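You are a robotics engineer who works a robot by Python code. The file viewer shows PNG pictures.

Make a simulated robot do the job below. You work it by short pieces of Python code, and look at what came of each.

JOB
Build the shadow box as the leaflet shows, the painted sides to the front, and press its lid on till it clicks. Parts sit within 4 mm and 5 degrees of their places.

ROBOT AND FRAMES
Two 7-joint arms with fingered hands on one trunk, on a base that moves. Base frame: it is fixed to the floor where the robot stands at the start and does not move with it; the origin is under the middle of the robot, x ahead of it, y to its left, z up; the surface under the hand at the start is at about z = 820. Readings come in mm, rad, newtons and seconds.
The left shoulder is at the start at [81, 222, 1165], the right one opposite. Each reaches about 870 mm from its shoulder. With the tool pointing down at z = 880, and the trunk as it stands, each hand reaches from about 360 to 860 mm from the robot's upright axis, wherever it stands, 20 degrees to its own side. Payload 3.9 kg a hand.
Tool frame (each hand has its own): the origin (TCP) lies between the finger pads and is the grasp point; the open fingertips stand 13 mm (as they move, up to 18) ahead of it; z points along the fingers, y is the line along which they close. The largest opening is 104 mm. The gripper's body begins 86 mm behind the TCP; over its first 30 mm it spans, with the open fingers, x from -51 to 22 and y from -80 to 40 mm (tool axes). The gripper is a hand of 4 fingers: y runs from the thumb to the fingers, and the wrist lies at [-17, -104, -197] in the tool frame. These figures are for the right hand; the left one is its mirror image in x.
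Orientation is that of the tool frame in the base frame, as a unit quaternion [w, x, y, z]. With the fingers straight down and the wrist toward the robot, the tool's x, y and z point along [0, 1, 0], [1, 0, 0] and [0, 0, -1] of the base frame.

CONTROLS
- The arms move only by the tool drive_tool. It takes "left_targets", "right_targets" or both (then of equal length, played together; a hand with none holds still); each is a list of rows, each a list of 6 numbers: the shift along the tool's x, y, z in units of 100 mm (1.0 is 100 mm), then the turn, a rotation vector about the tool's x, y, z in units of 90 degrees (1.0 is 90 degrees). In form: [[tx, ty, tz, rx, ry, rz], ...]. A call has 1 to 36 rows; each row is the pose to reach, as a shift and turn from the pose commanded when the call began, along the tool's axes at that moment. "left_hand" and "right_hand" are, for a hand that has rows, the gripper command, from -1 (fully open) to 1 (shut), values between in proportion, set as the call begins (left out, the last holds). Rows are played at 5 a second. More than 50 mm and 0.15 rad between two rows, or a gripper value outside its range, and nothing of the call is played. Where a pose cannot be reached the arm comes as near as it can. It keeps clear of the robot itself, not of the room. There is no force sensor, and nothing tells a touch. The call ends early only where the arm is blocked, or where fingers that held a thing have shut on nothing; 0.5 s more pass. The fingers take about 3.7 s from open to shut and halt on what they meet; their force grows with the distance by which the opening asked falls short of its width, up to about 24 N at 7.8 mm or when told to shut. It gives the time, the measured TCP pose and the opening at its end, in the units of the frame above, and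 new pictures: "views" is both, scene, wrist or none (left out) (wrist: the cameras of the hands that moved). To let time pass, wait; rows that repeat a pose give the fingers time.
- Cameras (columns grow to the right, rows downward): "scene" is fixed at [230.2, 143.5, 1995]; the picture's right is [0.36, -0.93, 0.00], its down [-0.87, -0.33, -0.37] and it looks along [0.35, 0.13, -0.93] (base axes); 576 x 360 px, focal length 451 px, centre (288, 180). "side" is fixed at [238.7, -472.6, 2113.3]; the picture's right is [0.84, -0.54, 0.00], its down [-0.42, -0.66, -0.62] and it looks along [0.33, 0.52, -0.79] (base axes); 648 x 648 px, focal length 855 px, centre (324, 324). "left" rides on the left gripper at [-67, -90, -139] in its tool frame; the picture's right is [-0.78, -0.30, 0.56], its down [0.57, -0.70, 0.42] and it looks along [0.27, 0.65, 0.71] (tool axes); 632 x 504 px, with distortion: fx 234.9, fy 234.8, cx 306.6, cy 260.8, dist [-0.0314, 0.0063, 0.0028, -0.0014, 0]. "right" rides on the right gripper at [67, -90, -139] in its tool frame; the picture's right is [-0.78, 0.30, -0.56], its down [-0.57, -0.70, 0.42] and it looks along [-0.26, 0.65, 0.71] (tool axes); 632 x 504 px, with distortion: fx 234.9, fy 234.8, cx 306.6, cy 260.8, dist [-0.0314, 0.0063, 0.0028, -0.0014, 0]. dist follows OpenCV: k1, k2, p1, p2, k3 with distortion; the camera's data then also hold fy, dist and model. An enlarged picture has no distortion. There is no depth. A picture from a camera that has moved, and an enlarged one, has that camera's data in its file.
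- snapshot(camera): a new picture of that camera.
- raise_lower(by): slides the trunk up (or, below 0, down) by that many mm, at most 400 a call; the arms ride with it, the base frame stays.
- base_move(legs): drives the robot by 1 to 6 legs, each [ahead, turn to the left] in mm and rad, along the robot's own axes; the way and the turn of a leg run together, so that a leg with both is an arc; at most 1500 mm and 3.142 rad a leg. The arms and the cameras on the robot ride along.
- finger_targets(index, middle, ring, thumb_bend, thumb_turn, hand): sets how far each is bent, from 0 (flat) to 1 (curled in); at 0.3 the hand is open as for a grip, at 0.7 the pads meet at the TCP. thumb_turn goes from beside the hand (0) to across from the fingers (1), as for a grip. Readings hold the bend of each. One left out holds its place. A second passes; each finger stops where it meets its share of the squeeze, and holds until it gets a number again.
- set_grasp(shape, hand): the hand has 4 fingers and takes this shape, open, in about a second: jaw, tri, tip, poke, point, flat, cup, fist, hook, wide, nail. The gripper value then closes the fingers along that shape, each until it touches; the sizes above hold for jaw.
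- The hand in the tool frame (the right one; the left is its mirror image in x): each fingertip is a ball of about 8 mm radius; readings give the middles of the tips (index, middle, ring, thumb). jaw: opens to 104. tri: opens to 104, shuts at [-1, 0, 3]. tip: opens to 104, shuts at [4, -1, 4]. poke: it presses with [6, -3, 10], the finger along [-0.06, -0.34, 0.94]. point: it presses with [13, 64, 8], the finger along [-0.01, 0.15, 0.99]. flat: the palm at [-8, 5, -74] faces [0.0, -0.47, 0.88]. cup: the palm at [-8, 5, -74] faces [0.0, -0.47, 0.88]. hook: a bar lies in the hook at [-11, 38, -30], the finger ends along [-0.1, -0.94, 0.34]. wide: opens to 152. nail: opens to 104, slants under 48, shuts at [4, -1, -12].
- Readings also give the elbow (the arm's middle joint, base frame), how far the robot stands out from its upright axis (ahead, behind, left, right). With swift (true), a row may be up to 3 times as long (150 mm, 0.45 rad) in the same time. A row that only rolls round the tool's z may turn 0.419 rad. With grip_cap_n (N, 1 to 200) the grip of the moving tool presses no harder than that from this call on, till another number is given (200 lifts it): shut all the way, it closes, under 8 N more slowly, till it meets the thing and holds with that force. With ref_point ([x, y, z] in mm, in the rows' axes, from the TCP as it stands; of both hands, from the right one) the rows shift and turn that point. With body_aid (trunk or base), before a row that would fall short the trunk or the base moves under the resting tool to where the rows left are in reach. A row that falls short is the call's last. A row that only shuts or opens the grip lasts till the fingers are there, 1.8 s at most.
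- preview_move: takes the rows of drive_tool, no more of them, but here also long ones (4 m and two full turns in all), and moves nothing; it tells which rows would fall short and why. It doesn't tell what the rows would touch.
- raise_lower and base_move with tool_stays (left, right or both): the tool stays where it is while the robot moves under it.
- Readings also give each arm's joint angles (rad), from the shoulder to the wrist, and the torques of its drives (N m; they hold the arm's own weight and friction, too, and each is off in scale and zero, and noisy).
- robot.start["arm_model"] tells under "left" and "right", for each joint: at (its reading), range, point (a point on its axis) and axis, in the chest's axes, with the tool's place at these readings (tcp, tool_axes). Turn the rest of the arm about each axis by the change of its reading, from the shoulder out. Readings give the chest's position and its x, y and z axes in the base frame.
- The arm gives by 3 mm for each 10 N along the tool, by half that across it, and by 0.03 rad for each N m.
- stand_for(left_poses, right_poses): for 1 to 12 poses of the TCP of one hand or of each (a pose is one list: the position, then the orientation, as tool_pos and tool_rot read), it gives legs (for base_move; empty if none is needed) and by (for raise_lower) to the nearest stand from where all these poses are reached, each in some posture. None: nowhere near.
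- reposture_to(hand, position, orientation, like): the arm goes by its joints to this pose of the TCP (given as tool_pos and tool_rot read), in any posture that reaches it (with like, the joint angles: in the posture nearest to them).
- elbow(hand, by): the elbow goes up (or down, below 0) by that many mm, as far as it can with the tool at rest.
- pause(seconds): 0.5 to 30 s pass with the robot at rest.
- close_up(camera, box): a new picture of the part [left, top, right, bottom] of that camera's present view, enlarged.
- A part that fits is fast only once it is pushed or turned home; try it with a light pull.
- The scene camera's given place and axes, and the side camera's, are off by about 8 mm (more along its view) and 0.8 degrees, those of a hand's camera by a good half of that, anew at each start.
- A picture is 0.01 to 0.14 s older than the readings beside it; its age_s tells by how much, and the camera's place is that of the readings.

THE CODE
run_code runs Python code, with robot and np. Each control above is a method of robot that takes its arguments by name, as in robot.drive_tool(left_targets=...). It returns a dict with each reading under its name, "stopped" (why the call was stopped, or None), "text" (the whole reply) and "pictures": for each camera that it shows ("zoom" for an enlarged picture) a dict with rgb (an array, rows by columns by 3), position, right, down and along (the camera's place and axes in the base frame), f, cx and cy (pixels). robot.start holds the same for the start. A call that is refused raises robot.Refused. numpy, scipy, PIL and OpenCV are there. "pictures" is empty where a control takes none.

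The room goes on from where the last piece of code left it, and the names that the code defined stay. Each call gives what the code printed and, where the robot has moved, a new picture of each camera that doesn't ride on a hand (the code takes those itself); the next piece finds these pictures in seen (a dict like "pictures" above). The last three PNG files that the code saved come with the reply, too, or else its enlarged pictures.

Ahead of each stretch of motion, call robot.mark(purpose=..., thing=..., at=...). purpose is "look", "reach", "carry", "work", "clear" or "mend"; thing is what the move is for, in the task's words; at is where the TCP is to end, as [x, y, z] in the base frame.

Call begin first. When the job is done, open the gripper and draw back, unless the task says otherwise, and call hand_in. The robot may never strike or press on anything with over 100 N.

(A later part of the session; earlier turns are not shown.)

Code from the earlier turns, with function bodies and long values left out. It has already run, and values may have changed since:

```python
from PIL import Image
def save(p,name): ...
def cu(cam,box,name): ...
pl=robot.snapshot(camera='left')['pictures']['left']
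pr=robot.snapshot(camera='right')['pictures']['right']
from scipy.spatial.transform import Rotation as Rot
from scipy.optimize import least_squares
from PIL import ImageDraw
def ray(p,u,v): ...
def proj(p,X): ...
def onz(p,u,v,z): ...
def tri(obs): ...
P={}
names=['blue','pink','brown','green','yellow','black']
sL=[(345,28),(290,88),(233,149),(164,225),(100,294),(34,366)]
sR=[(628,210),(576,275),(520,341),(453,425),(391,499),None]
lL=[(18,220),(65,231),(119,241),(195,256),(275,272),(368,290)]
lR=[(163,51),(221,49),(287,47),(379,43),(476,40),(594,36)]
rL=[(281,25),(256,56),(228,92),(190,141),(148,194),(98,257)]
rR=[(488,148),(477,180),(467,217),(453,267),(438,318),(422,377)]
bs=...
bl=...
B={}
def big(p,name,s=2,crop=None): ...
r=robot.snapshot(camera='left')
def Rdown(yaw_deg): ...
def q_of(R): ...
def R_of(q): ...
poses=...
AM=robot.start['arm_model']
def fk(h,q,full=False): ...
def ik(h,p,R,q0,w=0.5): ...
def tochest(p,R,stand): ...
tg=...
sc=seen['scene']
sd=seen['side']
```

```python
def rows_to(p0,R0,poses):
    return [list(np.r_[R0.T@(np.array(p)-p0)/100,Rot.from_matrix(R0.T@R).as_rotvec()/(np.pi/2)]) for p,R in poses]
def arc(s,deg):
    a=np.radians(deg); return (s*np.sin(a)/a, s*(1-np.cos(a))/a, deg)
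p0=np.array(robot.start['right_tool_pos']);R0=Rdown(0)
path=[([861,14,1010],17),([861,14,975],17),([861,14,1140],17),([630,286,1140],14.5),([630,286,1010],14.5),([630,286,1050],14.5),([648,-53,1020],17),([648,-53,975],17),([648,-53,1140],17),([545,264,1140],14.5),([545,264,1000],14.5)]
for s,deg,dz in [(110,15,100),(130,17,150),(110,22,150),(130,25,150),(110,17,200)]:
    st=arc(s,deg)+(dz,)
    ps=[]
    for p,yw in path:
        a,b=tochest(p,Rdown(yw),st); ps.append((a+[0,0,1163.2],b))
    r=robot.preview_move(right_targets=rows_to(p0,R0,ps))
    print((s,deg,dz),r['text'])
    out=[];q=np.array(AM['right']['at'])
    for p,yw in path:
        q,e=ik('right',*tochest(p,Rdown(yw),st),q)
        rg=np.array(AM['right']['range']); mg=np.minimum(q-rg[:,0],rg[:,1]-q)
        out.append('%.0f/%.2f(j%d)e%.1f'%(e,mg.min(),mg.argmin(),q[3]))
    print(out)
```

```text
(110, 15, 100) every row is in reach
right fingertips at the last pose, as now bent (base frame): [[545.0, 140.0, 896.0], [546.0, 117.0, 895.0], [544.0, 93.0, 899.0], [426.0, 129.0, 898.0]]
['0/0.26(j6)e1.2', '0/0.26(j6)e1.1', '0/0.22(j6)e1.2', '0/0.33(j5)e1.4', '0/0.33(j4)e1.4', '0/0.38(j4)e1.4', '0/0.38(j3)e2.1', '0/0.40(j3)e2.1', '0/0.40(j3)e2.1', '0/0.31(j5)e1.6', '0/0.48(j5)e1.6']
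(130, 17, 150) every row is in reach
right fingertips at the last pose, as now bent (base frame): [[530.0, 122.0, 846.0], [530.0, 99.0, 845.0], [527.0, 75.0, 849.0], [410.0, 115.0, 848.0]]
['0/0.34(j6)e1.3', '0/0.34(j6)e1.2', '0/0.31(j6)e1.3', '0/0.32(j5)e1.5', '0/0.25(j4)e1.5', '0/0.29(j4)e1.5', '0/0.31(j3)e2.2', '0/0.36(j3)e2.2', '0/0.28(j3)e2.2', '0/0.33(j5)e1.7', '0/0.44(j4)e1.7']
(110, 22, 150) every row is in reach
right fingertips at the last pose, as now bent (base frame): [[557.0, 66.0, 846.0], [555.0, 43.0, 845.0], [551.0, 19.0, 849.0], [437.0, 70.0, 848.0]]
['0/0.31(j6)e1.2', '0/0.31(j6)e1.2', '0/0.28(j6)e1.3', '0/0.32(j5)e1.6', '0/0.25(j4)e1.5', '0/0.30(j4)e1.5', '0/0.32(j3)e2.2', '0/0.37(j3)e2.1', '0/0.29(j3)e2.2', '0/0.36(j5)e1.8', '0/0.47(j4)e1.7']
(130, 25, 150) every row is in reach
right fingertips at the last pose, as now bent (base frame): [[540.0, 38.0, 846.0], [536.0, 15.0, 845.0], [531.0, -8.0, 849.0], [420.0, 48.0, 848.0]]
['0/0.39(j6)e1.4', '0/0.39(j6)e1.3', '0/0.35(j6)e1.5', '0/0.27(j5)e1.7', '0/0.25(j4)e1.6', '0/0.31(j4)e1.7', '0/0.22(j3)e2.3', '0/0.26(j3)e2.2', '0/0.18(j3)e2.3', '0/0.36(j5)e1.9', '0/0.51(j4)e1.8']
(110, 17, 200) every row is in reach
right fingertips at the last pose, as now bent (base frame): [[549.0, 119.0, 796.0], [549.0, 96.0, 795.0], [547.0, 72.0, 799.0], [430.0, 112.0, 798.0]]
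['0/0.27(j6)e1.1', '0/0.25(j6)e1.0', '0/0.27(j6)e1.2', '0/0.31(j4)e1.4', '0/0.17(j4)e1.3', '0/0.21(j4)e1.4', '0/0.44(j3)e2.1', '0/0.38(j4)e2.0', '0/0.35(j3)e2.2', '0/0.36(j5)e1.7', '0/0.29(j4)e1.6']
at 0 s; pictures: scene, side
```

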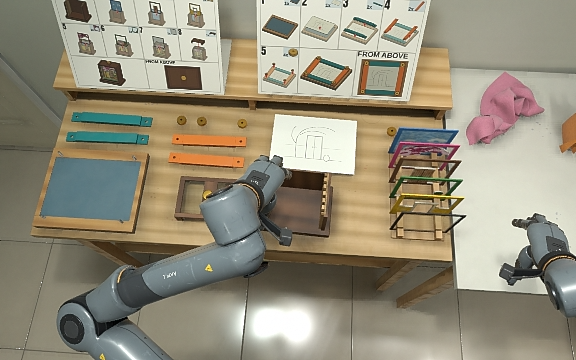

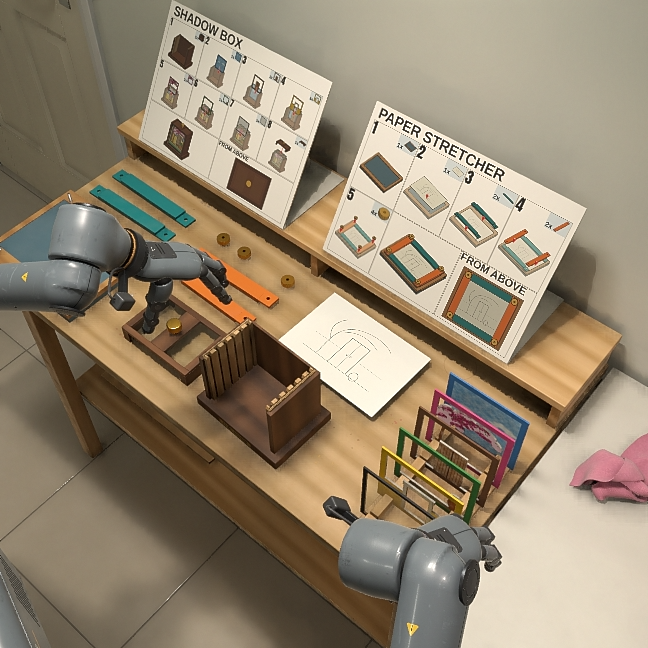

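```python
for s,deg,dz in [(100,22,0),(110,25,0),(100,25,50),(100,25,100)]:
    st=arc(s,deg)+(dz,)
    ps=[]
    for p,yw in path:
        a,b=tochest(p,Rdown(yw),st); ps.append((a+[0,0,1163.2],b))
    r=robot.preview_move(right_targets=rows_to(p0,R0,ps))
    print((s,deg,dz),r['text'][:200])
    out=[];q=np.array(AM['right']['at'])
    for p,yw in path:
        q,e=ik('right',*tochest(p,Rdown(yw),st),q)
        rg=np.array(AM['right']['range']); mg=np.minimum(q-rg[:,0],rg[:,1]-q)
        out.append('%.0f/%.2f(j%d)e%.1f'%(e,mg.min(),mg.argmin(),q[3]))
    print(out)
    out=[];q=np.array(AM['left']['at'])
    for p,yw in [([520,560,1050],0),([520,560,1050],-20),([540,450,890],15),([540,450,1060],15),([590,275,1060],15),([590,275,1010],15)]:
        q,e=ik('left',*tochest(p,Rdown(yw),st),q)
        rg=np.array(AM['left']['range']); mg=np.minimum(q-rg[:,0],rg[:,1]-q)
        out.append('%.0f/%.2f(j%d)e%.1f'%(e,mg.min(),mg.argmin(),q[3]))
    print(' L',out)
P['side_lid']=cu('side',[110,280,240,410],'a.png')
P['left_lid']=cu('left',[240,325,390,445],'b.png')
P['scene_box']=cu('scene',[165,140,357,260],'c.png')
```

```text
(100, 22, 0) every row is in reach
right fingertips at the last pose, as now bent (base frame): [[567.0, 64.0, 996.0], [565.0, 41.0, 995.0], [560.0, 17.0, 999.0], [447.0, 68.0, 998.0]]
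['0/0.25(j6)e1.3', '0/0.26(j6)e1.3', '0/0.16(j6)e1.1', '0/0.20(j5)e1.4', '0/0.35(j5)e1.5', '0/0.30(j5)e1.5', '0/0.32(j5)e2.2', '0/0.33(j3)e2.2', '0/0.09(j5)e2.0', '0/0.02(j5)e1.7', '0/0.19(j5)e1.8']
 L ['0/0.62(j3)e1.9', '0/0.57(j5)e1.7', '0/0.43(j3)e2.1', '0/0.31(j5)e2.1', '0/0.14(j5)e2.1', '0/0.24(j5)e2.1']
(110, 25, 0) every row is in reach
right fingertips at the last pose, as now bent (base frame): [[559.0, 34.0, 996.0], [556.0, 11.0, 995.0], [550.0, -12.0, 999.0], [440.0, 44.0, 998.0]]
['0/0.28(j6)e1.4', '0/0.30(j6)e1.4', '0/0.20(j6)e1.2', '0/0.16(j5)e1.5', '0/0.31(j5)e1.6', '0/0.26(j5)e1.6', '0/0.25(j5)e2.2', '0/0.26(j3)e2.3', '0/0.02(j5)e2.1', '0/0.02(j5)e1.7', '0/0.19(j5)e1.9']
 L ['0/0.62(j3)e1.9', '0/0.56(j5)e1.8', '0/0.44(j3)e2.1', '0/0.30(j5)e2.1', '0/0.14(j5)e2.1', '0/0.24(j5)e2.1']
(100, 25, 50) every row is in reach
right fingertips at the last pose, as now bent (base frame): [[569.0, 32.0, 946.0], [566.0, 9.0, 945.0], [560.0, -15.0, 949.0], [450.0, 42.0, 948.0]]
['0/0.28(j6)e1.3', '0/0.29(j6)e1.3', '0/0.21(j6)e1.2', '0/0.22(j5)e1.5', '0/0.39(j5)e1.6', '0/0.33(j5)e1.6', '0/0.30(j3)e2.2', '0/0.30(j3)e2.2', '0/0.18(j5)e2.1', '0/0.02(j5)e1.8', '0/0.22(j5)e1.9']
 L ['0/0.64(j3)e1.9', '0/0.65(j5)e1.7', '0/0.55(j3)e2.0', '0/0.37(j5)e2.1', '0/0.22(j5)e2.1', '0/0.32(j5)e2.0']
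(100, 25, 100) every row is in reach
right fingertips at the last pose, as now bent (base frame): [[569.0, 32.0, 896.0], [566.0, 9.0, 895.0], [560.0, -15.0, 899.0], [450.0, 42.0, 898.0]]
['0/0.30(j6)e1.3', '0/0.30(j6)e1.3', '0/0.24(j6)e1.3', '0/0.27(j5)e1.6', '0/0.34(j4)e1.6', '0/0.39(j4)e1.6', '0/0.31(j3)e2.2', '0/0.34(j3)e2.2', '0/0.34(j3)e2.2', '0/0.02(j5)e1.8', '0/0.21(j4)e1.8']
 L ['0/0.64(j3)e1.9', '0/0.75(j5)e1.7', '0/0.64(j3)e1.9', '0/0.43(j3)e2.1', '0/0.29(j5)e2.0', '0/0.41(j5)e2.0']
at 0 s; pictures: scene, side, a.png, b.png, c.png
```

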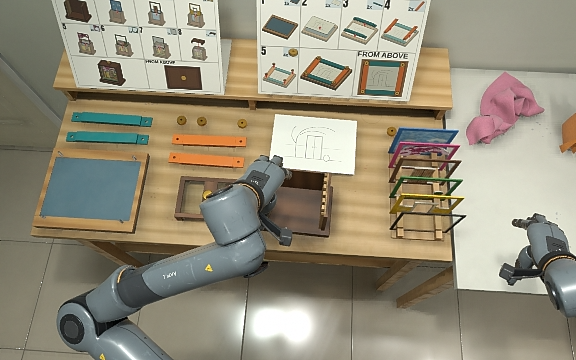

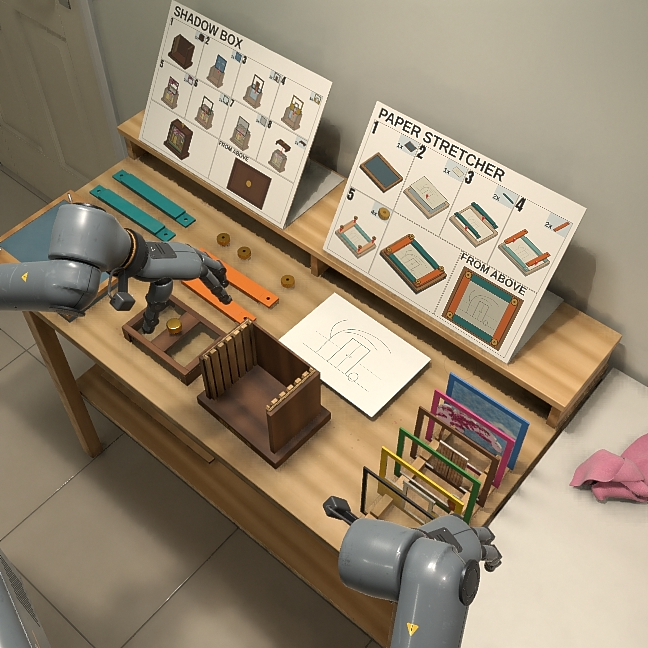

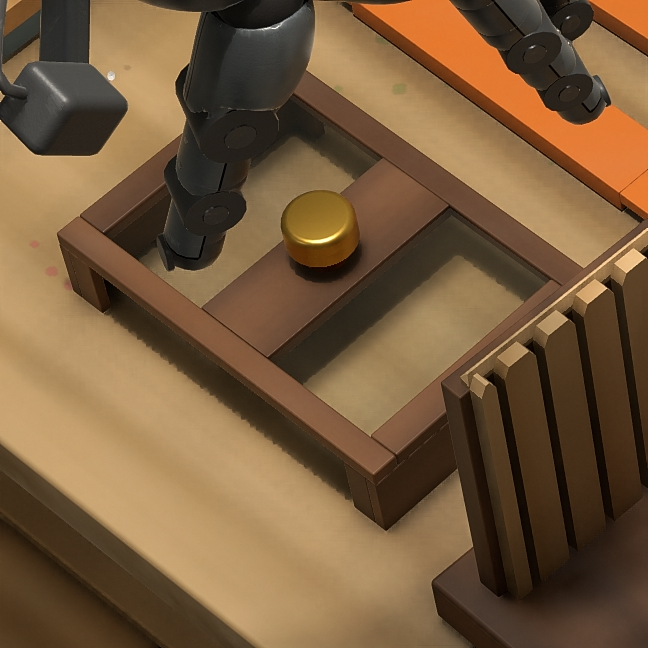

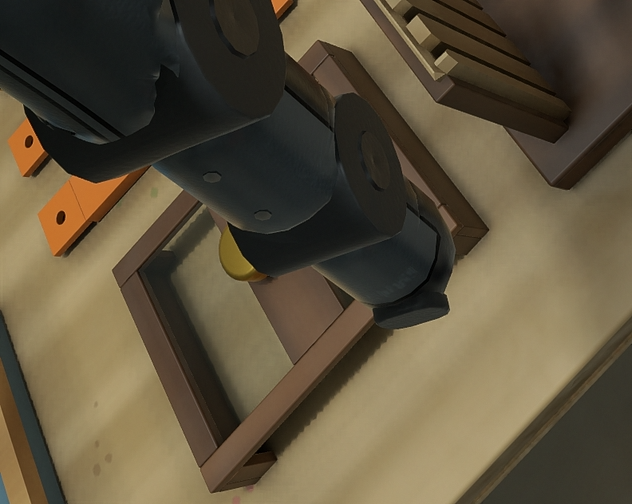

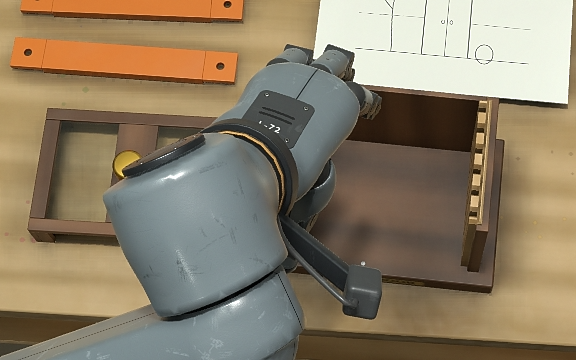

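```python
for k in P: P[k]['cam']=k.split('_')[0]; P[k]['st']=0
ST=[0]
def cuq(cam,box):
    p=robot.close_up(camera=cam,box=[int(round(b)) for b in box])['pictures']['zoom']; p['cam']=cam; p['st']=ST[0]; return p
P['left_paper0']=cuq('left',[280,195,420,307])
P['right_rack0b']=cuq('right',[85,130,265,298])
P['left_rack0b']=cuq('left',[440,80,580,230])
P['left_boxL0']=cuq('left',[300,285,400,372])
P['side_rhand0']=cuq('side',[420,490,528,598])
P['left_fing0']=cuq('left',[220,190,370,310])
robot.mark(purpose='reach',thing='blue sky pane',at=[700,25,1110])
r=robot.base_move(legs=[[100,0.35]]); print(r['text'])
r=robot.raise_lower(by=130,tool_stays='both'); print(r['text']); last=r; ST[0]=1
pl=robot.snapshot(camera='left')['pictures']['left']; save(pl,'a.png')
pr=robot.snapshot(camera='right')['pictures']['right']; save(pr,'b.png')
```

```text
time: 2.1
left_tool_pos: [454.4, 449.2, 1166.0]
left_tool_rot: [0.0, 0.574, 0.819, -0.001]
left_opening: 103.9
left_shape: jaw
left_bend: [0.3, 0.3, 0.3, 0.3, 0.98]
left_fingertips: [[-12.1, 59.1, 3.3], [11.5, 60.1, 4.0], [35.1, 60.4, 0.5], [-0.6, -60.1, 1.4]]
left_joint angles: [0.539, 1.461, 0.094, 2.3, 1.422, -1.658, 0.859]
left_joint torques: [11.63, 9.84, 5.15, -1.63, -0.89, 0.78, 0.1]
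left_elbow: [78.3, 545.0, 1166.0]
right_tool_pos: [701.8, 20.0, 1109.5]
right_tool_rot: [0.0, 0.575, 0.818, 0.0]
right_opening: 103.8
right_shape: jaw
right_bend: [0.3, 0.3, 0.3, 0.3, 0.98]
right_fingertips: [[11.4, 59.1, 2.5], [-10.9, 60.0, 4.0], [-34.8, 59.9, -0.5], [0.2, -59.8, 0.6]]
right_joint angles: [1.037, 1.23, -0.489, 1.796, -1.944, 1.553, -2.478]
right_joint torques: [13.05, 7.46, 9.19, -1.25, 0.32, -0.43, 0.04]
right_elbow: [495.6, -323.3, 1169.5]
trunk travel left (down, up): [-615.0, 325.0]
robot x, y, heading: [101.4, 17.3, 0.346]
stands out: [648.0, 243.0, 574.0, 532.0]
chest position: [94.9, 16.8, 1162.6]
chest axes: [[0.9404, 0.34, 0.0003], [-0.34, 0.9404, 0.0003], [-0.0002, -0.0004, 1.0]]
time: 4.7
left_tool_pos: [453.8, 451.1, 1163.8]
left_tool_rot: [0.0, 0.574, 0.819, -0.001]
left_opening: 103.9
left_shape: jaw
left_bend: [0.3, 0.3, 0.3, 0.3, 0.98]
left_fingertips: [[-12.1, 59.1, 3.3], [11.5, 60.1, 4.0], [35.1, 60.4, 0.5], [-0.6, -60.1, 1.4]]
left_joint angles: [0.134, 1.34, 0.066, 2.44, 1.072, -1.456, 0.869]
left_joint torques: [11.42, 10.29, 5.46, 1.1, -0.87, 0.63, 0.12]
left_elbow: [38.0, 529.6, 1232.0]
right_tool_pos: [702.0, 22.6, 1108.8]
right_tool_rot: [0.0, 0.573, 0.819, 0.001]
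right_opening: 103.8
right_shape: jaw
right_bend: [0.3, 0.3, 0.3, 0.3, 0.98]
right_fingertips: [[11.4, 59.1, 2.5], [-10.9, 60.0, 4.0], [-34.8, 59.9, -0.5], [0.2, -59.8, 0.6]]
right_joint angles: [0.792, 1.225, -0.567, 1.892, -2.105, 1.323, -2.398]
right_joint torques: [13.03, 8.53, 9.78, -0.01, 0.48, -0.32, 0.04]
right_elbow: [477.1, -340.8, 1253.5]
trunk travel left (down, up): [-745.0, 195.0]
robot x, y, heading: [101.4, 17.3, 0.346]
stands out: [649.0, 243.0, 579.0, 542.0]
chest position: [97.2, 16.0, 1291.5]
chest axes: [[0.9401, 0.3408, -0.0004], [-0.3408, 0.9401, -0.0001], [0.0003, 0.0002, 1.0]]
at 5 s; pictures: scene, side, a.png, b.png
```

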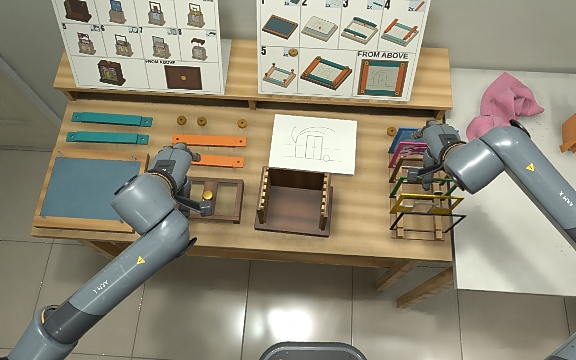

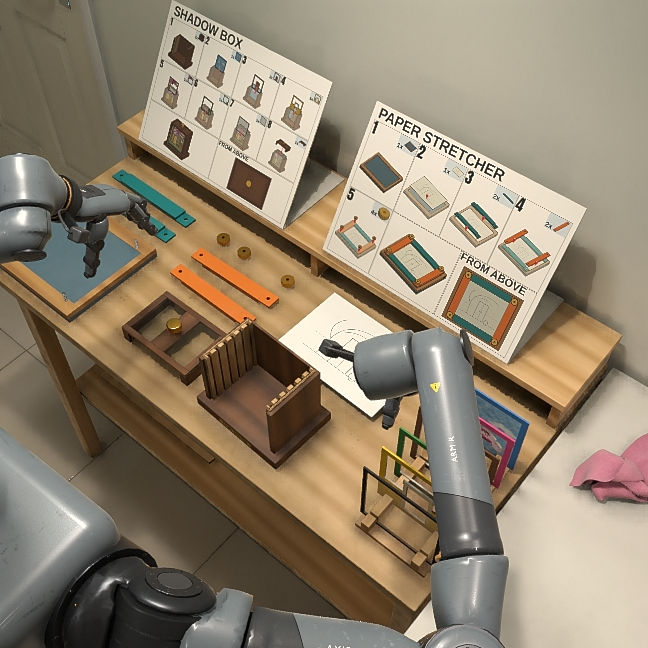

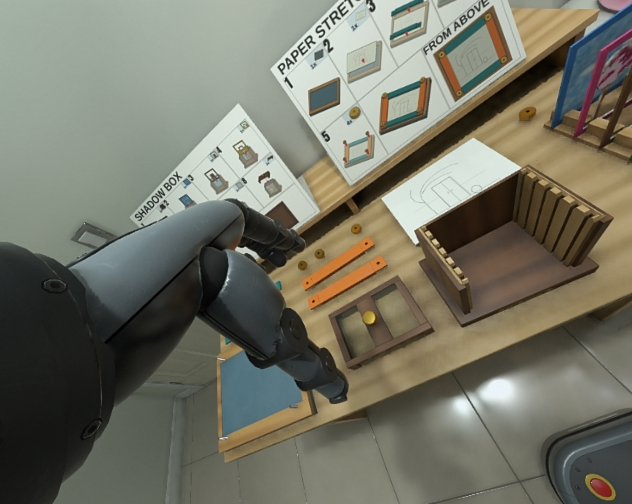

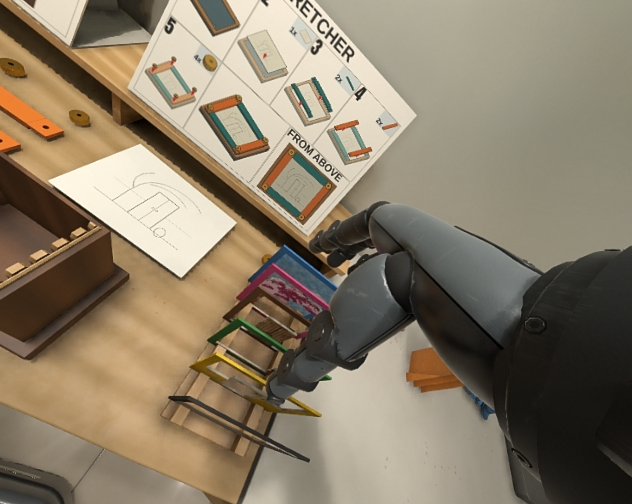

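```python
P['scene_box1']=cuq('scene',[235,162,355,238]); big(P['scene_box1'],'a.png',2)
P['left_box1']=cuq('left',[410,158,622,328]); big(P['left_box1'],'b.png',1.7)
P['right_rack1']=cuq('right',[110,240,400,470]); big(P['right_rack1'],'c.png',1.7)
P['right_box1']=cuq('right',[0,140,270,360])
P['left_lid1']=cuq('left',[315,265,450,373])
P['left_paper1']=cuq('left',[375,130,535,257])
P['side_lid1']=cuq('side',[115,283,235,403])
P['left_boxR1']=cuq('left',[495,160,625,270])
P['left_boxL1']=cuq('left',[405,215,520,320])
def sL_(u,v): return (P['side_boxL'],60+u/2,40+v/2)
def sR_(u,v): return (P['side_boxR'],120+u/2,130+v/2)
yw=np.radians(14.5); Rb=Rot.from_euler('z',yw).as_matrix(); cb=np.mean([B[k] for k in ['wBL','wBR','wFL','wFR']],0)
print(cb)
ribsS={1:[(135,479),(184,438),(213,461),(164,504)],3:[(323,315),(371,274),(401,298),(353,339)],5:[(508,153),(555,113),(585,137),(538,177)]}
ribsL={1:[(387,326),(348,298),(372,273),(411,299)],3:[(239,220),(205,196),(227,173),(260,197)],5:[(110,126),(80,105),(101,86),(130,106)]}
for k in ribsS:
    for a,b in zip(ribsS[k],ribsL[k]):
        X,e=tri([sR_(*a),(P['left_boxR'],*b)]); print(k,Rb.T@(X-cb),np.round(e,1))
for k in B: print(k,Rb.T@(B[k]-cb))
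```

```text
[589.02 275.56 968.78]
1 [-39.46 -68.7    4.53] [0.5 0.5]
1 [-30.4  -68.78   4.43] [0.6 0.6]
1 [-30.83 -74.68   5.48] [0.5 0.5]
1 [-39.87 -74.76   5.63] [0.7 0.7]
3 [ -4.06 -68.8    5.3 ] [0.8 0.8]
3 [  5.02 -68.82   5.21] [0.7 0.7]
3 [  4.75 -74.72   5.72] [0.7 0.7]
3 [ -4.13 -74.54   5.6 ] [0.8 0.8]
5 [ 31.24 -69.09   6.52] [0.8 0.8]
5 [ 40.37 -69.1    6.37] [0.8 0.8]
5 [ 40.27 -74.74   6.05] [0.7 0.7]
5 [ 31.25 -74.69   6.31] [0.8 0.8]
wBL [56.69 84.79 -0.02]
wFL [-57.17  84.33   0.8 ]
wBR [ 57.6  -84.66  -0.65]
wFR [-57.13 -84.46  -0.13]
bFL [ -67.49   98.79 -122.7 ]
bFR [ -68.01  -98.1  -120.96]
gFR [ -68.44  -97.42 -142.95]
gFL [ -68.45   98.37 -142.62]
iBL [  53.55   68.79 -120.85]
at 5 s; pictures: a.png, b.png, c.png
```

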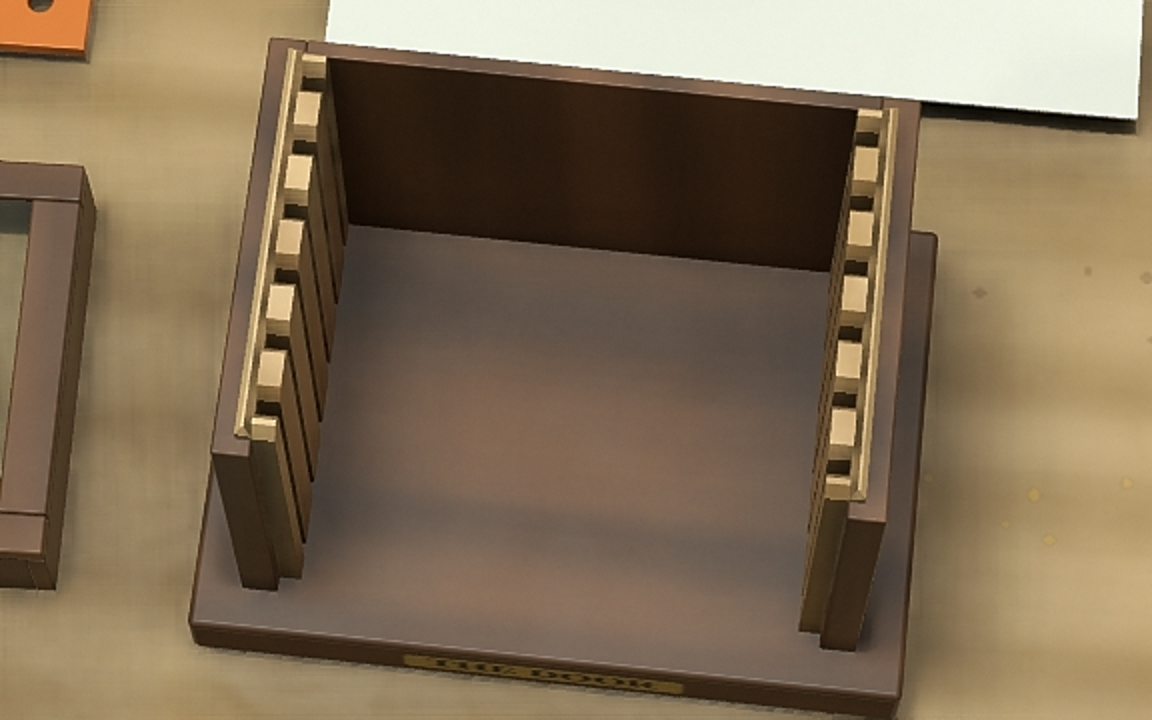

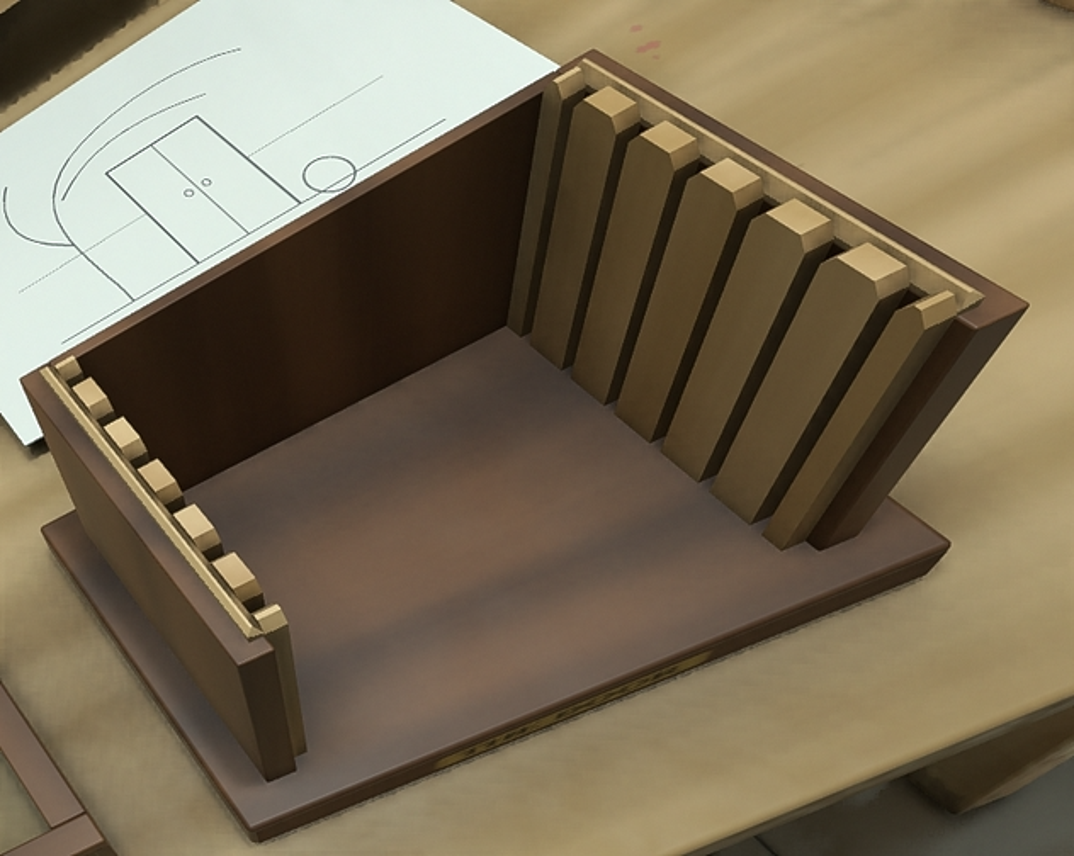

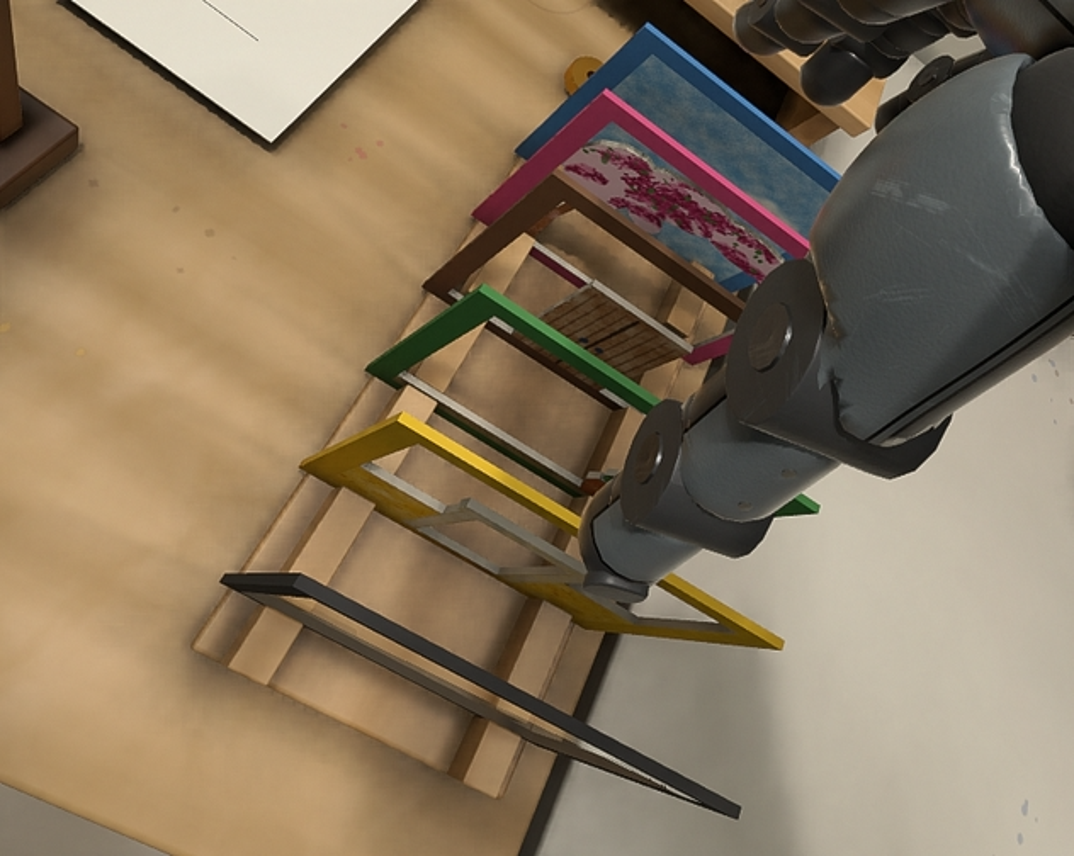

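```python
for h,p,rd in [('left',P['left_box'],robot.start),('left',P['left_box1'],last),('right',P['right_rack'],robot.start),('right',P['right_rack1'],last)]:
    R=R_of(rd[h+'_tool_rot']); print(h,R.T@(p['position']-rd[h+'_tool_pos']),np.round(R.T@p['along']*1000),np.round(R.T@p['right']*1000),rd[h+'_tool_rot'])
# parameter store: name -> [value, prior mean, prior sigma]
PR={}
def addp(n,v,s,m=None):
    if n not in PR:
        v=np.atleast_1d(np.array(v,float)); PR[n]=[v.copy(),v.copy() if m is None else np.array(m,float),np.ones_like(v)*np.array(s,float)]
for c in ['scene','side']: addp('d_'+c,np.zeros(6),[5,5,8,.5,.5,.5])
for c in ['left','right']: addp('d_'+c,np.zeros(6),[2.5,2.5,3.5,.3,.3,.3])
addp('box',[589,275.5,968.8,14.5],[50,50,50,10])
# wall half depth, half width, wall thick, height, base half depth, half width, base thick, pitch, rib flat, rib top z, rib inner, slot, back thick
addp('bd',[57.2,84.6,10,121.5,68,98.3,21,17.65,9.0,5.5,68.8,4.6,4],3)
addp('pd',[148,150,3.8],[3,10,1])
addp('ptop',980,20)
for n,xy in zip(names,[(861,14),(821,2),(780.7,-10.6),(732.8,-25.8),(690,-39),(647.5,-52)]): addp('p_'+n,[xy[0],xy[1],17.1,0],[20,20,2,1])
def V0(): return {k:v[0] for k,v in PR.items()}
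def camT(p,V):
    C=np.stack([p['right'],p['down'],p['along']],1); u,_,vt=np.linalg.svd(C); C=u@vt; o=np.array(p['position'],float)
    d=V['d_'+p['cam']].copy()
    k='n_%s%d'%(p['cam'],p['st'])
    if k in V: d=d+V[k]
    return C@Rot.from_rotvec(np.radians(d[3:])).as_matrix(), o+C@d[:3]
def pj(p,X,V):
    C,o=camT(p,V); c=(np.atleast_2d(X)-o)@C
    return c[:,:2]/c[:,2:]*p['f']+[p['cx']-.5,p['cy']-.5]
def corr(p,V=None):
    C,o=camT(p,V or V0()); q=dict(p); q.update(position=o,right=C[:,0],down=C[:,1],along=C[:,2],cx=p['cx']-.5,cy=p['cy']-.5); return q
def Rz(d): return Rot.from_euler('z',d,degrees=True).as_matrix()
def boxW(X,V): b=V['box']; return np.array(X)@Rz(b[3]).T+b[:3]
def boxL(X,V): b=V['box']; return (np.array(X)-b[:3])@Rz(b[3])
def rackpose(n,V):
    q=V['p_'+n]; return Rz(q[2])@Rot.from_euler('y',q[3],degrees=True).as_matrix(), np.array([q[0],q[1],V['ptop'][0]])
def bpt(k,V):
    a,b,t,H,A,Bw,T,pit,fl,rz,ri,sl,bt=V['bd']
    return boxW({'wBL':(a,b,0),'wFL':(-a,b,0),'wBR':(a,-b,0),'wFR':(-a,-b,0),'bFL':(-A,Bw,-H),'bFR':(-A,-Bw,-H),'bBR':(A,-Bw,-H),'bBL':(A,Bw,-H),'gFR':(-A,-Bw,-H-T),'gFL':(-A,Bw,-H-T),'iBL':(a-bt,ri,-H)}[k],V)
def ppt(n,s,V,bot=False):
    R,t=rackpose(n,V); return R@[0,s*V['pd'][0]/2,-V['pd'][1]*bot]+t
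obs=[]
for pic,d in [('side_box',bs),('left_box',bl),('scene_box1',{k:(u/2,v/2) for k,(u,v) in dict(wBL=(271,38),wBR=(921,101),wFL=(213,453),wFR=(887,522),bFL=(189,622),bFR=(902,696),bBR=(937,234)).items()}),
   ('left_box1',{k:(u/1.7,v/1.7) for k,(u,v) in dict(wBL=(20,380),wBR=(594,48),wFL=(238,664),wFR=(1028,304),bFL=(251,830),bFR=(951,542),bBL=(41,528)).items()}),('right_rack1',{'bBR':(78/1.7,127/1.7)})]:
    for k,uv in d.items(): obs.append((P[pic],(lambda V,k=k:bpt(k,V)),uv))
cL=[(162,23),(165,67),(168,114),(171,171),(174,224),(175,277)];cR=[(341,32),(345,77),(349,123),(354,180),(359,233),(364,287)]
r1L=[(u/1.7,v/1.7) for u,v in [(646,24),(606,91),(558,170),(482,288),(400,417),(299,579)]]; r1R=[None]*3+[(u/1.7,v/1.7) for u,v in [(819,510),(782,645),(739,812)]]
for pic,L_,R_ in [('side_rack',sL,sR),('left_rack',lL,lR),('right_rack',rL,rR),('scene_rack',cL,cR),('right_rack1',r1L,r1R)]:
    for n,a,b in zip(names,L_,R_):
        if a: obs.append((P[pic],(lambda V,n=n:ppt(n,1,V)),a))
        if b: obs.append((P[pic],(lambda V,n=n:ppt(n,-1,V)),b))
for n,a in zip(names,[(76,361),(120,375),(168,392),(226,414),(288,436),(359,461)]): obs.append((P['left_rack'],(lambda V,n=n:ppt(n,1,V,True)),a))
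def need(p):
    if p['cam'] in('left','right'): addp('n_%s%d'%(p['cam'],p['st']),np.zeros(6),[.4,.4,.4,.06,.06,.06])
for p in P.values(): need(p)
def solve(resf,keys,loss='linear',nfev=30):
    x0=np.concatenate([PR[k][0] for k in keys]); m=np.concatenate([PR[k][1] for k in keys]); s=np.concatenate([PR[k][2] for k in keys])
    def un(x):
        V=V0();i=0
        for k in keys: n=len(PR[k][0]);V[k]=x[i:i+n];i+=n
        return V
    r=least_squares(lambda x:np.r_[resf(un(x)),(x-m)/s],x0,method='lm',max_nfev=nfev*(len(x0)+1))
    V=un(r.x)
    for k in keys: PR[k][0]=V[k].copy()
    sd=un(np.sqrt(np.diag(np.linalg.inv(r.jac.T@r.jac))))
    return r,{k:sd[k] for k in keys}
def resP(V): return np.concatenate([(pj(p,f(V),V)[0]-uv) for p,f,uv in obs])
import time;t=time.time()
r,SD=solve(resP,list(PR))
print(time.time()-t,np.std(resP(V0())),np.abs(resP(V0())).max())
for k in PR: print(k,PR[k][0],SD[k])
```

```text
left [ -66.9  -90.6 -140.1] [266. 649. 713.] [-776. -294.  558.] [0.0, 0.707, 0.707, 0.0]
left [ -67.63  -90.15 -140.18] [265. 650. 712.] [-775. -295.  558.] [0.0, 0.574, 0.819, -0.001]
right [  67.1  -89.1 -135.8] [-264.  648.  715.] [-776.  297. -556.] [0.0, 0.707, 0.707, 0.0]
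right [  67.02  -89.38 -139.57] [-266.  646.  716.] [-776.  297. -556.] [0.0, 0.573, 0.819, 0.001]
3.6468231678009033 0.6428103854298076 2.696824782718352
d_scene [-8.35  0.99 -0.59 -0.14 -0.27  0.14] [2.9  3.04 2.88 0.15 0.15 0.14]
d_side [  0.25   6.68 -10.83   0.23   0.    -0.1 ] [3.02 2.9  3.86 0.11 0.13 0.13]
d_left [-0.11  0.98 -0.28 -0.13  0.07  0.06] [1.53 1.45 2.04 0.12 0.11 0.12]
d_right [-0.46 -0.54 -1.63 -0.19 -0.29  0.01] [1.69 1.59 2.33 0.13 0.15 0.13]
box [589.06 277.23 963.13  14.55] [1.96 1.54 2.65 0.15]
bd [ 57.61  85.75  10.   121.99  69.19  99.26  21.84  17.65   9.     5.5   69.57   4.6    3.44] [0.26 0.34 3.   0.67 0.31 0.39 0.68 3.   3.   3.   0.54 3.   0.52]
pd [148.93 149.73   3.8 ] [0.57 0.85 1.  ]
ptop [976.91] [2.59]
p_blue [862.43  14.5   17.42   0.33] [2.81 2.05 0.25 0.42]
p_pink [822.02   1.84  17.47   0.99] [2.68 1.99 0.24 0.39]
p_brown [781.43 -10.78  17.5    1.47] [2.54 1.93 0.23 0.35]
p_green [732.89 -26.1   17.52   0.2 ] [2.39 1.87 0.21 0.31]
p_yellow [689.87 -39.36  17.72  -0.16] [2.26 1.82 0.19 0.27]
p_black [646.98 -52.84  17.53  -0.31] [2.15 1.78 0.19 0.24]
n_left0 [ 0.18  0.16 -0.14 -0.04  0.04  0.01] [0.37 0.37 0.37 0.05 0.05 0.05]
n_right0 [-0.05 -0.51  0.07  0.04 -0.01  0.05] [0.37 0.37 0.38 0.06 0.06 0.06]
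n_left1 [-0.18 -0.14  0.14  0.04 -0.04 -0.  ] [0.37 0.37 0.37 0.05 0.05 0.05]
n_right1 [ 0.04  0.5  -0.09 -0.04 -0.   -0.05] [0.37 0.37 0.38 0.06 0.06 0.06]
at 5 s; pictures: none, as the robot has not moved
```

```python
from scipy.spatial import ConvexHull
from scipy.ndimage import map_coordinates, gaussian_filter
PR['n_right0'][2]=np.array([1.5,1.5,1.5,.15,.15,.15]); PR['n_left0'][2]=np.array([.8,.8,.8,.1,.1,.1])
CE=[(0,1),(2,3),(4,5),(6,7),(0,2),(1,3),(4,6),(5,7),(0,4),(1,5),(2,6),(3,7)]
def cub(x0,x1,y0,y1,z0,z1): return np.array([[x,y,z] for x in(x0,x1) for y in(y0,y1) for z in(z0,z1)],float)
RE=[(i+o,i+1+o) for o in(0,6) for i in range(5)]+[(i,i+6) for i in (1,2,3,4)]
RE=[e for e in RE if e not in [(6,7),(10,11)]]
addp('bd2',[0.0],2)
addp('paper',[740,295,829,17,95,70],[50,50,20,10,50,50])
def box_solids(V):
    a,b,t,H,A,Bw,T,pit,fl,rz,ri,sl,bt=V['bd']; S=[]; zc=V['bd2'][0]
    S.append((cub(-A,A,-Bw,Bw,-H-T,-H),[(1,3),(5,7),(1,5),(3,7)]))
    for s in(1,-1):
        S.append((cub(-a,a,s*(b-t),s*b,-H,0),[(0,1),(2,3),(6,7),(3,7),(2,6),(0,2)]))
    S.append((cub(a-bt,a,-b+t,b-t,-H,0),[(5,7),(0,2)]))
    for s in(1,-1):
        for k in range(-2,3):
            w=(pit-sl)/2; pr=[(-w,-H),(-w,zc),(-fl/2,rz),(fl/2,rz),(w,zc),(w,-H)]
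            S.append((np.array([[k*pit+x,s*y,z] for y in(ri,b-t) for x,z in pr]),RE))
        for e in(1,-1): S.append((cub(e*(2.5*pit+sl/2),e*(2.5*pit+sl/2+5.5),s*ri,s*(b-t),-H,rz),[]))
        S.append((cub(-52,52,s*(b-t+1),s*(b-t+4),0,rz),[]))
    R=Rz(V['box'][3]); return [(X@R.T+V['box'][:3],E) for X,E in S]
def pane_solids(R,t,V,full=False,inner=False):
    w,h,th=V['pd']; w=w/2; th=th/2; f=11
    S=[(cub(-th,th,-w,w,-h,0),CE,False)]
    if full: S.append((cub(-th,th,-w,w,-h,0),[]))
    else:
        for c in [(-w,w,-f,0),(-w,w,-h,-h+f),(-w,-w+f,-h,0),(w-f,w,-h,0)]: S.append((cub(-th,th,*c),[]))
    return [(s[0]@R.T+t,)+tuple(s[1:]) for s in S]
def rack_solids(V,ns=names):
    S=[]
    for n in ns: S+=pane_solids(*rackpose(n,V),V,full=True)
    return S
def visible(o,X,S):
    ok=np.ones(len(X),bool); D=o-X
    for s in S:
        if len(s)>2 and not s[2]: continue
        eq=ConvexHull(s[0]).equations; num=X@eq[:,:3].T+eq[:,3]+0.08; den=D@eq[:,:3].T
        with np.errstate(all='ignore'): tt=-num/den
        t0=np.where(den<0,tt,0).max(1).clip(0); t1=np.where(den>0,tt,1).min(1)
        ok&=~(t0<t1)
    return ok
def measure(p,model,V,rng=3,step=7,thr=3.5,mask=None,occ=None):
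    S=model(V); Vx=np.concatenate([s[0] for s in S]); off=np.cumsum([0]+[len(s[0]) for s in S])
    C,o=camT(p,V); U=pj(p,Vx,V); I=[];J=[];T=[]; dep=(Vx-o)@C[:,2]
    for s,k in zip(S,off):
        for a,b in s[1]:
            if min(dep[a+k],dep[b+k])<20: continue
            L=np.linalg.norm(U[a+k]-U[b+k])
            if L<9: continue
            n=int(min(max(1,(L-8)//step),200)); ts=(4+(np.arange(n)+.5)/n*(L-8))/L
            I+=[a+k]*n;J+=[b+k]*n;T+=list(ts)
    I=np.array(I);J=np.array(J);T=np.array(T)[:,None]; X=Vx[I]*(1-T)+Vx[J]*T; u=pj(p,X,V); Hh,W=p['rgb'].shape[:2]
    ok=(u[:,0]>6)&(u[:,1]>6)&(u[:,0]<W-6)&(u[:,1]<Hh-6)&visible(o,X,S+(occ or []))
    if mask is not None: ok&=mask(u,X)
    I,J,T,u=I[ok],J[ok],T[ok],u[ok]
    if len(I)==0: return None
    d=U[J]-U[I]; d/=np.linalg.norm(d,axis=1)[:,None]; n=np.stack([-d[:,1],d[:,0]],1)
    if 'g' not in p: p['g']=gaussian_filter(255*(p['rgb']/255.)**.7,(0.7,0.7,0)).astype(np.float32)
    ss=np.arange(-rng-1,rng+1.01,.25); al=np.arange(-3,3.1,1)
    Q=u[:,None,None]+n[:,None,None]*ss[None,:,None,None]+d[:,None,None]*al[None,None,:,None]
    prof=np.stack([map_coordinates(p['g'][...,c],[Q[...,1],Q[...,0]],order=1,mode='nearest').mean(2) for c in range(3)],2)
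    g=np.linalg.norm(prof[:,4:]-prof[:,:-4],axis=2); s2=ss[2:-2]
    pk=(g[:,1:-1]>=g[:,:-2])&(g[:,1:-1]>g[:,2:])&(g[:,1:-1]>thr)
    sc=np.where(pk,np.sqrt(g[:,1:-1])*np.exp(-.5*(s2[1:-1]/(.7*rng))**2),0); k=sc.argmax(1)+1; ok=sc.max(1)>0; ar=np.arange(len(k))
    a,b,c=g[ar,k-1],g[ar,k],g[ar,k+1]; sh=s2[k]+.25*.5*(a-c)/np.minimum(a-2*b+c,-1e-6)
    return dict(p=p,model=model,I=I[ok],J=J[ok],T=T[ok],n=n[ok],m=(u+n*sh[:,None])[ok],w=np.ones(ok.sum()))
def resE(M,V,wt=True):
    cache={};out=[]
    for m in M:
        if id(m['model']) not in cache: cache[id(m['model'])]=np.concatenate([s[0] for s in m['model'](V)])
        Vx=cache[id(m['model'])]; u=pj(m['p'],Vx[m['I']]*(1-m['T'])+Vx[m['J']]*m['T'],V)
        out.append(((u-m['m'])*m['n']).sum(1)*(m['w'] if wt else 1))
    return out
def efit(jobs,keys,rngs=(3,2),extra=None,verbose=True):
    for rng in rngs:
        V=V0(); M=[measure(j[0],j[1],V,rng,**(j[2] if len(j)>2 else {})) for j in jobs]; M=[m for m in M if m is not None and len(m['I'])]
        for it in range(3):
            c=max(.6,rng/(1.5*2**it))
            for m,e in zip(M,resE(M,V0(),False)): m['w']=0.7/np.sqrt(1+(e/c)**2)
            r,sd=solve(lambda V:np.concatenate(resE(M,V)+([extra(V)] if extra else [])),keys,nfev=4)
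    if verbose: print([(m['p']['cam'],len(e),round(float(np.median(np.abs(e))),2)) for m,e in zip(M,resE(M,V0(),False))])
    return M,sd
def overlay(p,S,name=None,s=1.6,col=(0,255,255),pts=None):
    V=V0(); im=Image.fromarray(p['rgb']); im=im.resize((int(im.width*s),int(im.height*s)),Image.BICUBIC); dr=ImageDraw.Draw(im); C,o=camT(p,V)
    X=[]
    for so in S:
        for a,b in so[1]:
            n=int(np.linalg.norm(so[0][a]-so[0][b])/1.2)+2; X.append(np.linspace(so[0][a],so[0][b],n))
    if X:
        X=np.concatenate(X); X=X[visible(o,X,S)]
        for u in (pj(p,X,V)+.5)*s: dr.point([u[0],u[1]],fill=col)
    if pts is not None:
        for u in (pj(p,pts,V)+.5)*s: dr.ellipse([u[0]-2,u[1]-2,u[0]+2,u[1]+2],fill=(255,0,0))
    if name: im.save(name)
    return im
boxjobs=[(P[k],box_solids) for k in ['side_box','side_boxL','side_boxR','left_box','left_boxR','left_boxL0','scene_box1','left_box1','left_boxR1','left_boxL1','right_box1']]
rackjobs=[(P[k],rack_solids) for k in ['side_rack','left_rack','right_rack0b','scene_rack','right_rack1']]
t=time.time()
M,sd=efit(boxjobs,['box','bd','bd2'],(4,3),extra=lambda V:resP(V)*.7)
M,SD=efit(boxjobs+rackjobs,[k for k in PR if k!='paper'],(3,2,1.5),extra=lambda V:resP(V)*.3)
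print(time.time()-t)
for k in SD: print(k,PR[k][0],SD[k])
overlay(P['left_box1'],box_solids(V0()),'a.png');overlay(P['right_rack1'],rack_solids(V0()),'b.png');overlay(P['side_box'],box_solids(V0()),'c.png');
```

```text
[('side', 696, 0.36), ('side', 691, 0.62), ('side', 471, 0.48), ('left', 588, 0.17), ('left', 619, 0.73), ('left', 499, 0.45), ('scene', 502, 0.59), ('left', 620, 0.24), ('left', 589, 0.29), ('left', 404, 0.46), ('right', 275, 0.63)]
[('side', 691, 0.12), ('side', 688, 0.1), ('side', 469, 0.12), ('left', 589, 0.18), ('left', 616, 0.12), ('left', 496, 0.11), ('scene', 501, 0.22), ('left', 622, 0.09), ('left', 575, 0.11), ('left', 397, 0.36), ('right', 273, 0.14), ('side', 857, 0.09), ('left', 845, 0.1), ('right', 638, 0.08), ('scene', 481, 0.18), ('right', 556, 0.18)]
43.28385806083679
d_scene [-2.23  3.38  0.49 -0.05 -0.46  0.14] [1.74 1.76 2.9  0.05 0.08 0.13]
d_side [ 3.85 -1.21 -7.47 -0.12 -0.11  0.04] [2.33 1.66 3.94 0.03 0.09 0.11]
d_left [ 1.58  0.7  -0.39 -0.04  0.09 -0.04] [1.5  1.45 2.07 0.1  0.08 0.11]
d_right [-0.69 -0.38 -2.45 -0.35 -0.06 -0.13] [1.63 1.55 2.31 0.1  0.09 0.12]
box [589.07 275.37 964.31  14.6 ] [1.87 1.56 2.64 0.14]
bd [ 57.7   85.7    9.82 121.49  68.82  98.82  22.16  17.98   9.15   6.07  69.69   3.85   4.16] [0.22 0.33 0.05 0.48 0.27 0.38 1.51 0.07 0.08 0.07 0.27 0.03 0.07]
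pd [149.62 149.21   3.17] [0.58 0.67 0.04]
ptop [978.54] [2.61]
p_blue [860.94  13.46  17.3    0.03] [2.64 2.03 0.16 0.14]
p_pink [821.21   1.07  17.32   1.28] [2.52 1.98 0.16 0.12]
p_brown [780.64 -11.56  17.32   2.22] [2.4  1.93 0.16 0.11]
p_green [732.22 -26.64  17.3   -0.04] [2.27 1.88 0.15 0.09]
p_yellow [689.33 -40.02  17.32  -0.06] [2.16 1.85 0.15 0.07]
p_black [646.39 -53.3   17.29  -0.02] [2.05 1.82 0.15 0.05]
n_left0 [0.05 0.57 0.19 0.04 0.05 0.08] [0.55 0.55 0.49 0.05 0.06 0.05]
n_right0 [ 0.3  -1.69 -1.33  0.04 -0.04  0.02] [0.76 0.72 0.63 0.08 0.09 0.07]
n_left1 [ 0.03 -0.13 -0.05 -0.02 -0.01 -0.03] [0.37 0.37 0.37 0.05 0.05 0.05]
n_right1 [-0.04  0.11  0.06 -0.02  0.   -0.01] [0.39 0.39 0.39 0.06 0.06 0.06]
bd2 [1.06] [0.09]
at 5 s; pictures: a.png, b.png, c.png
```

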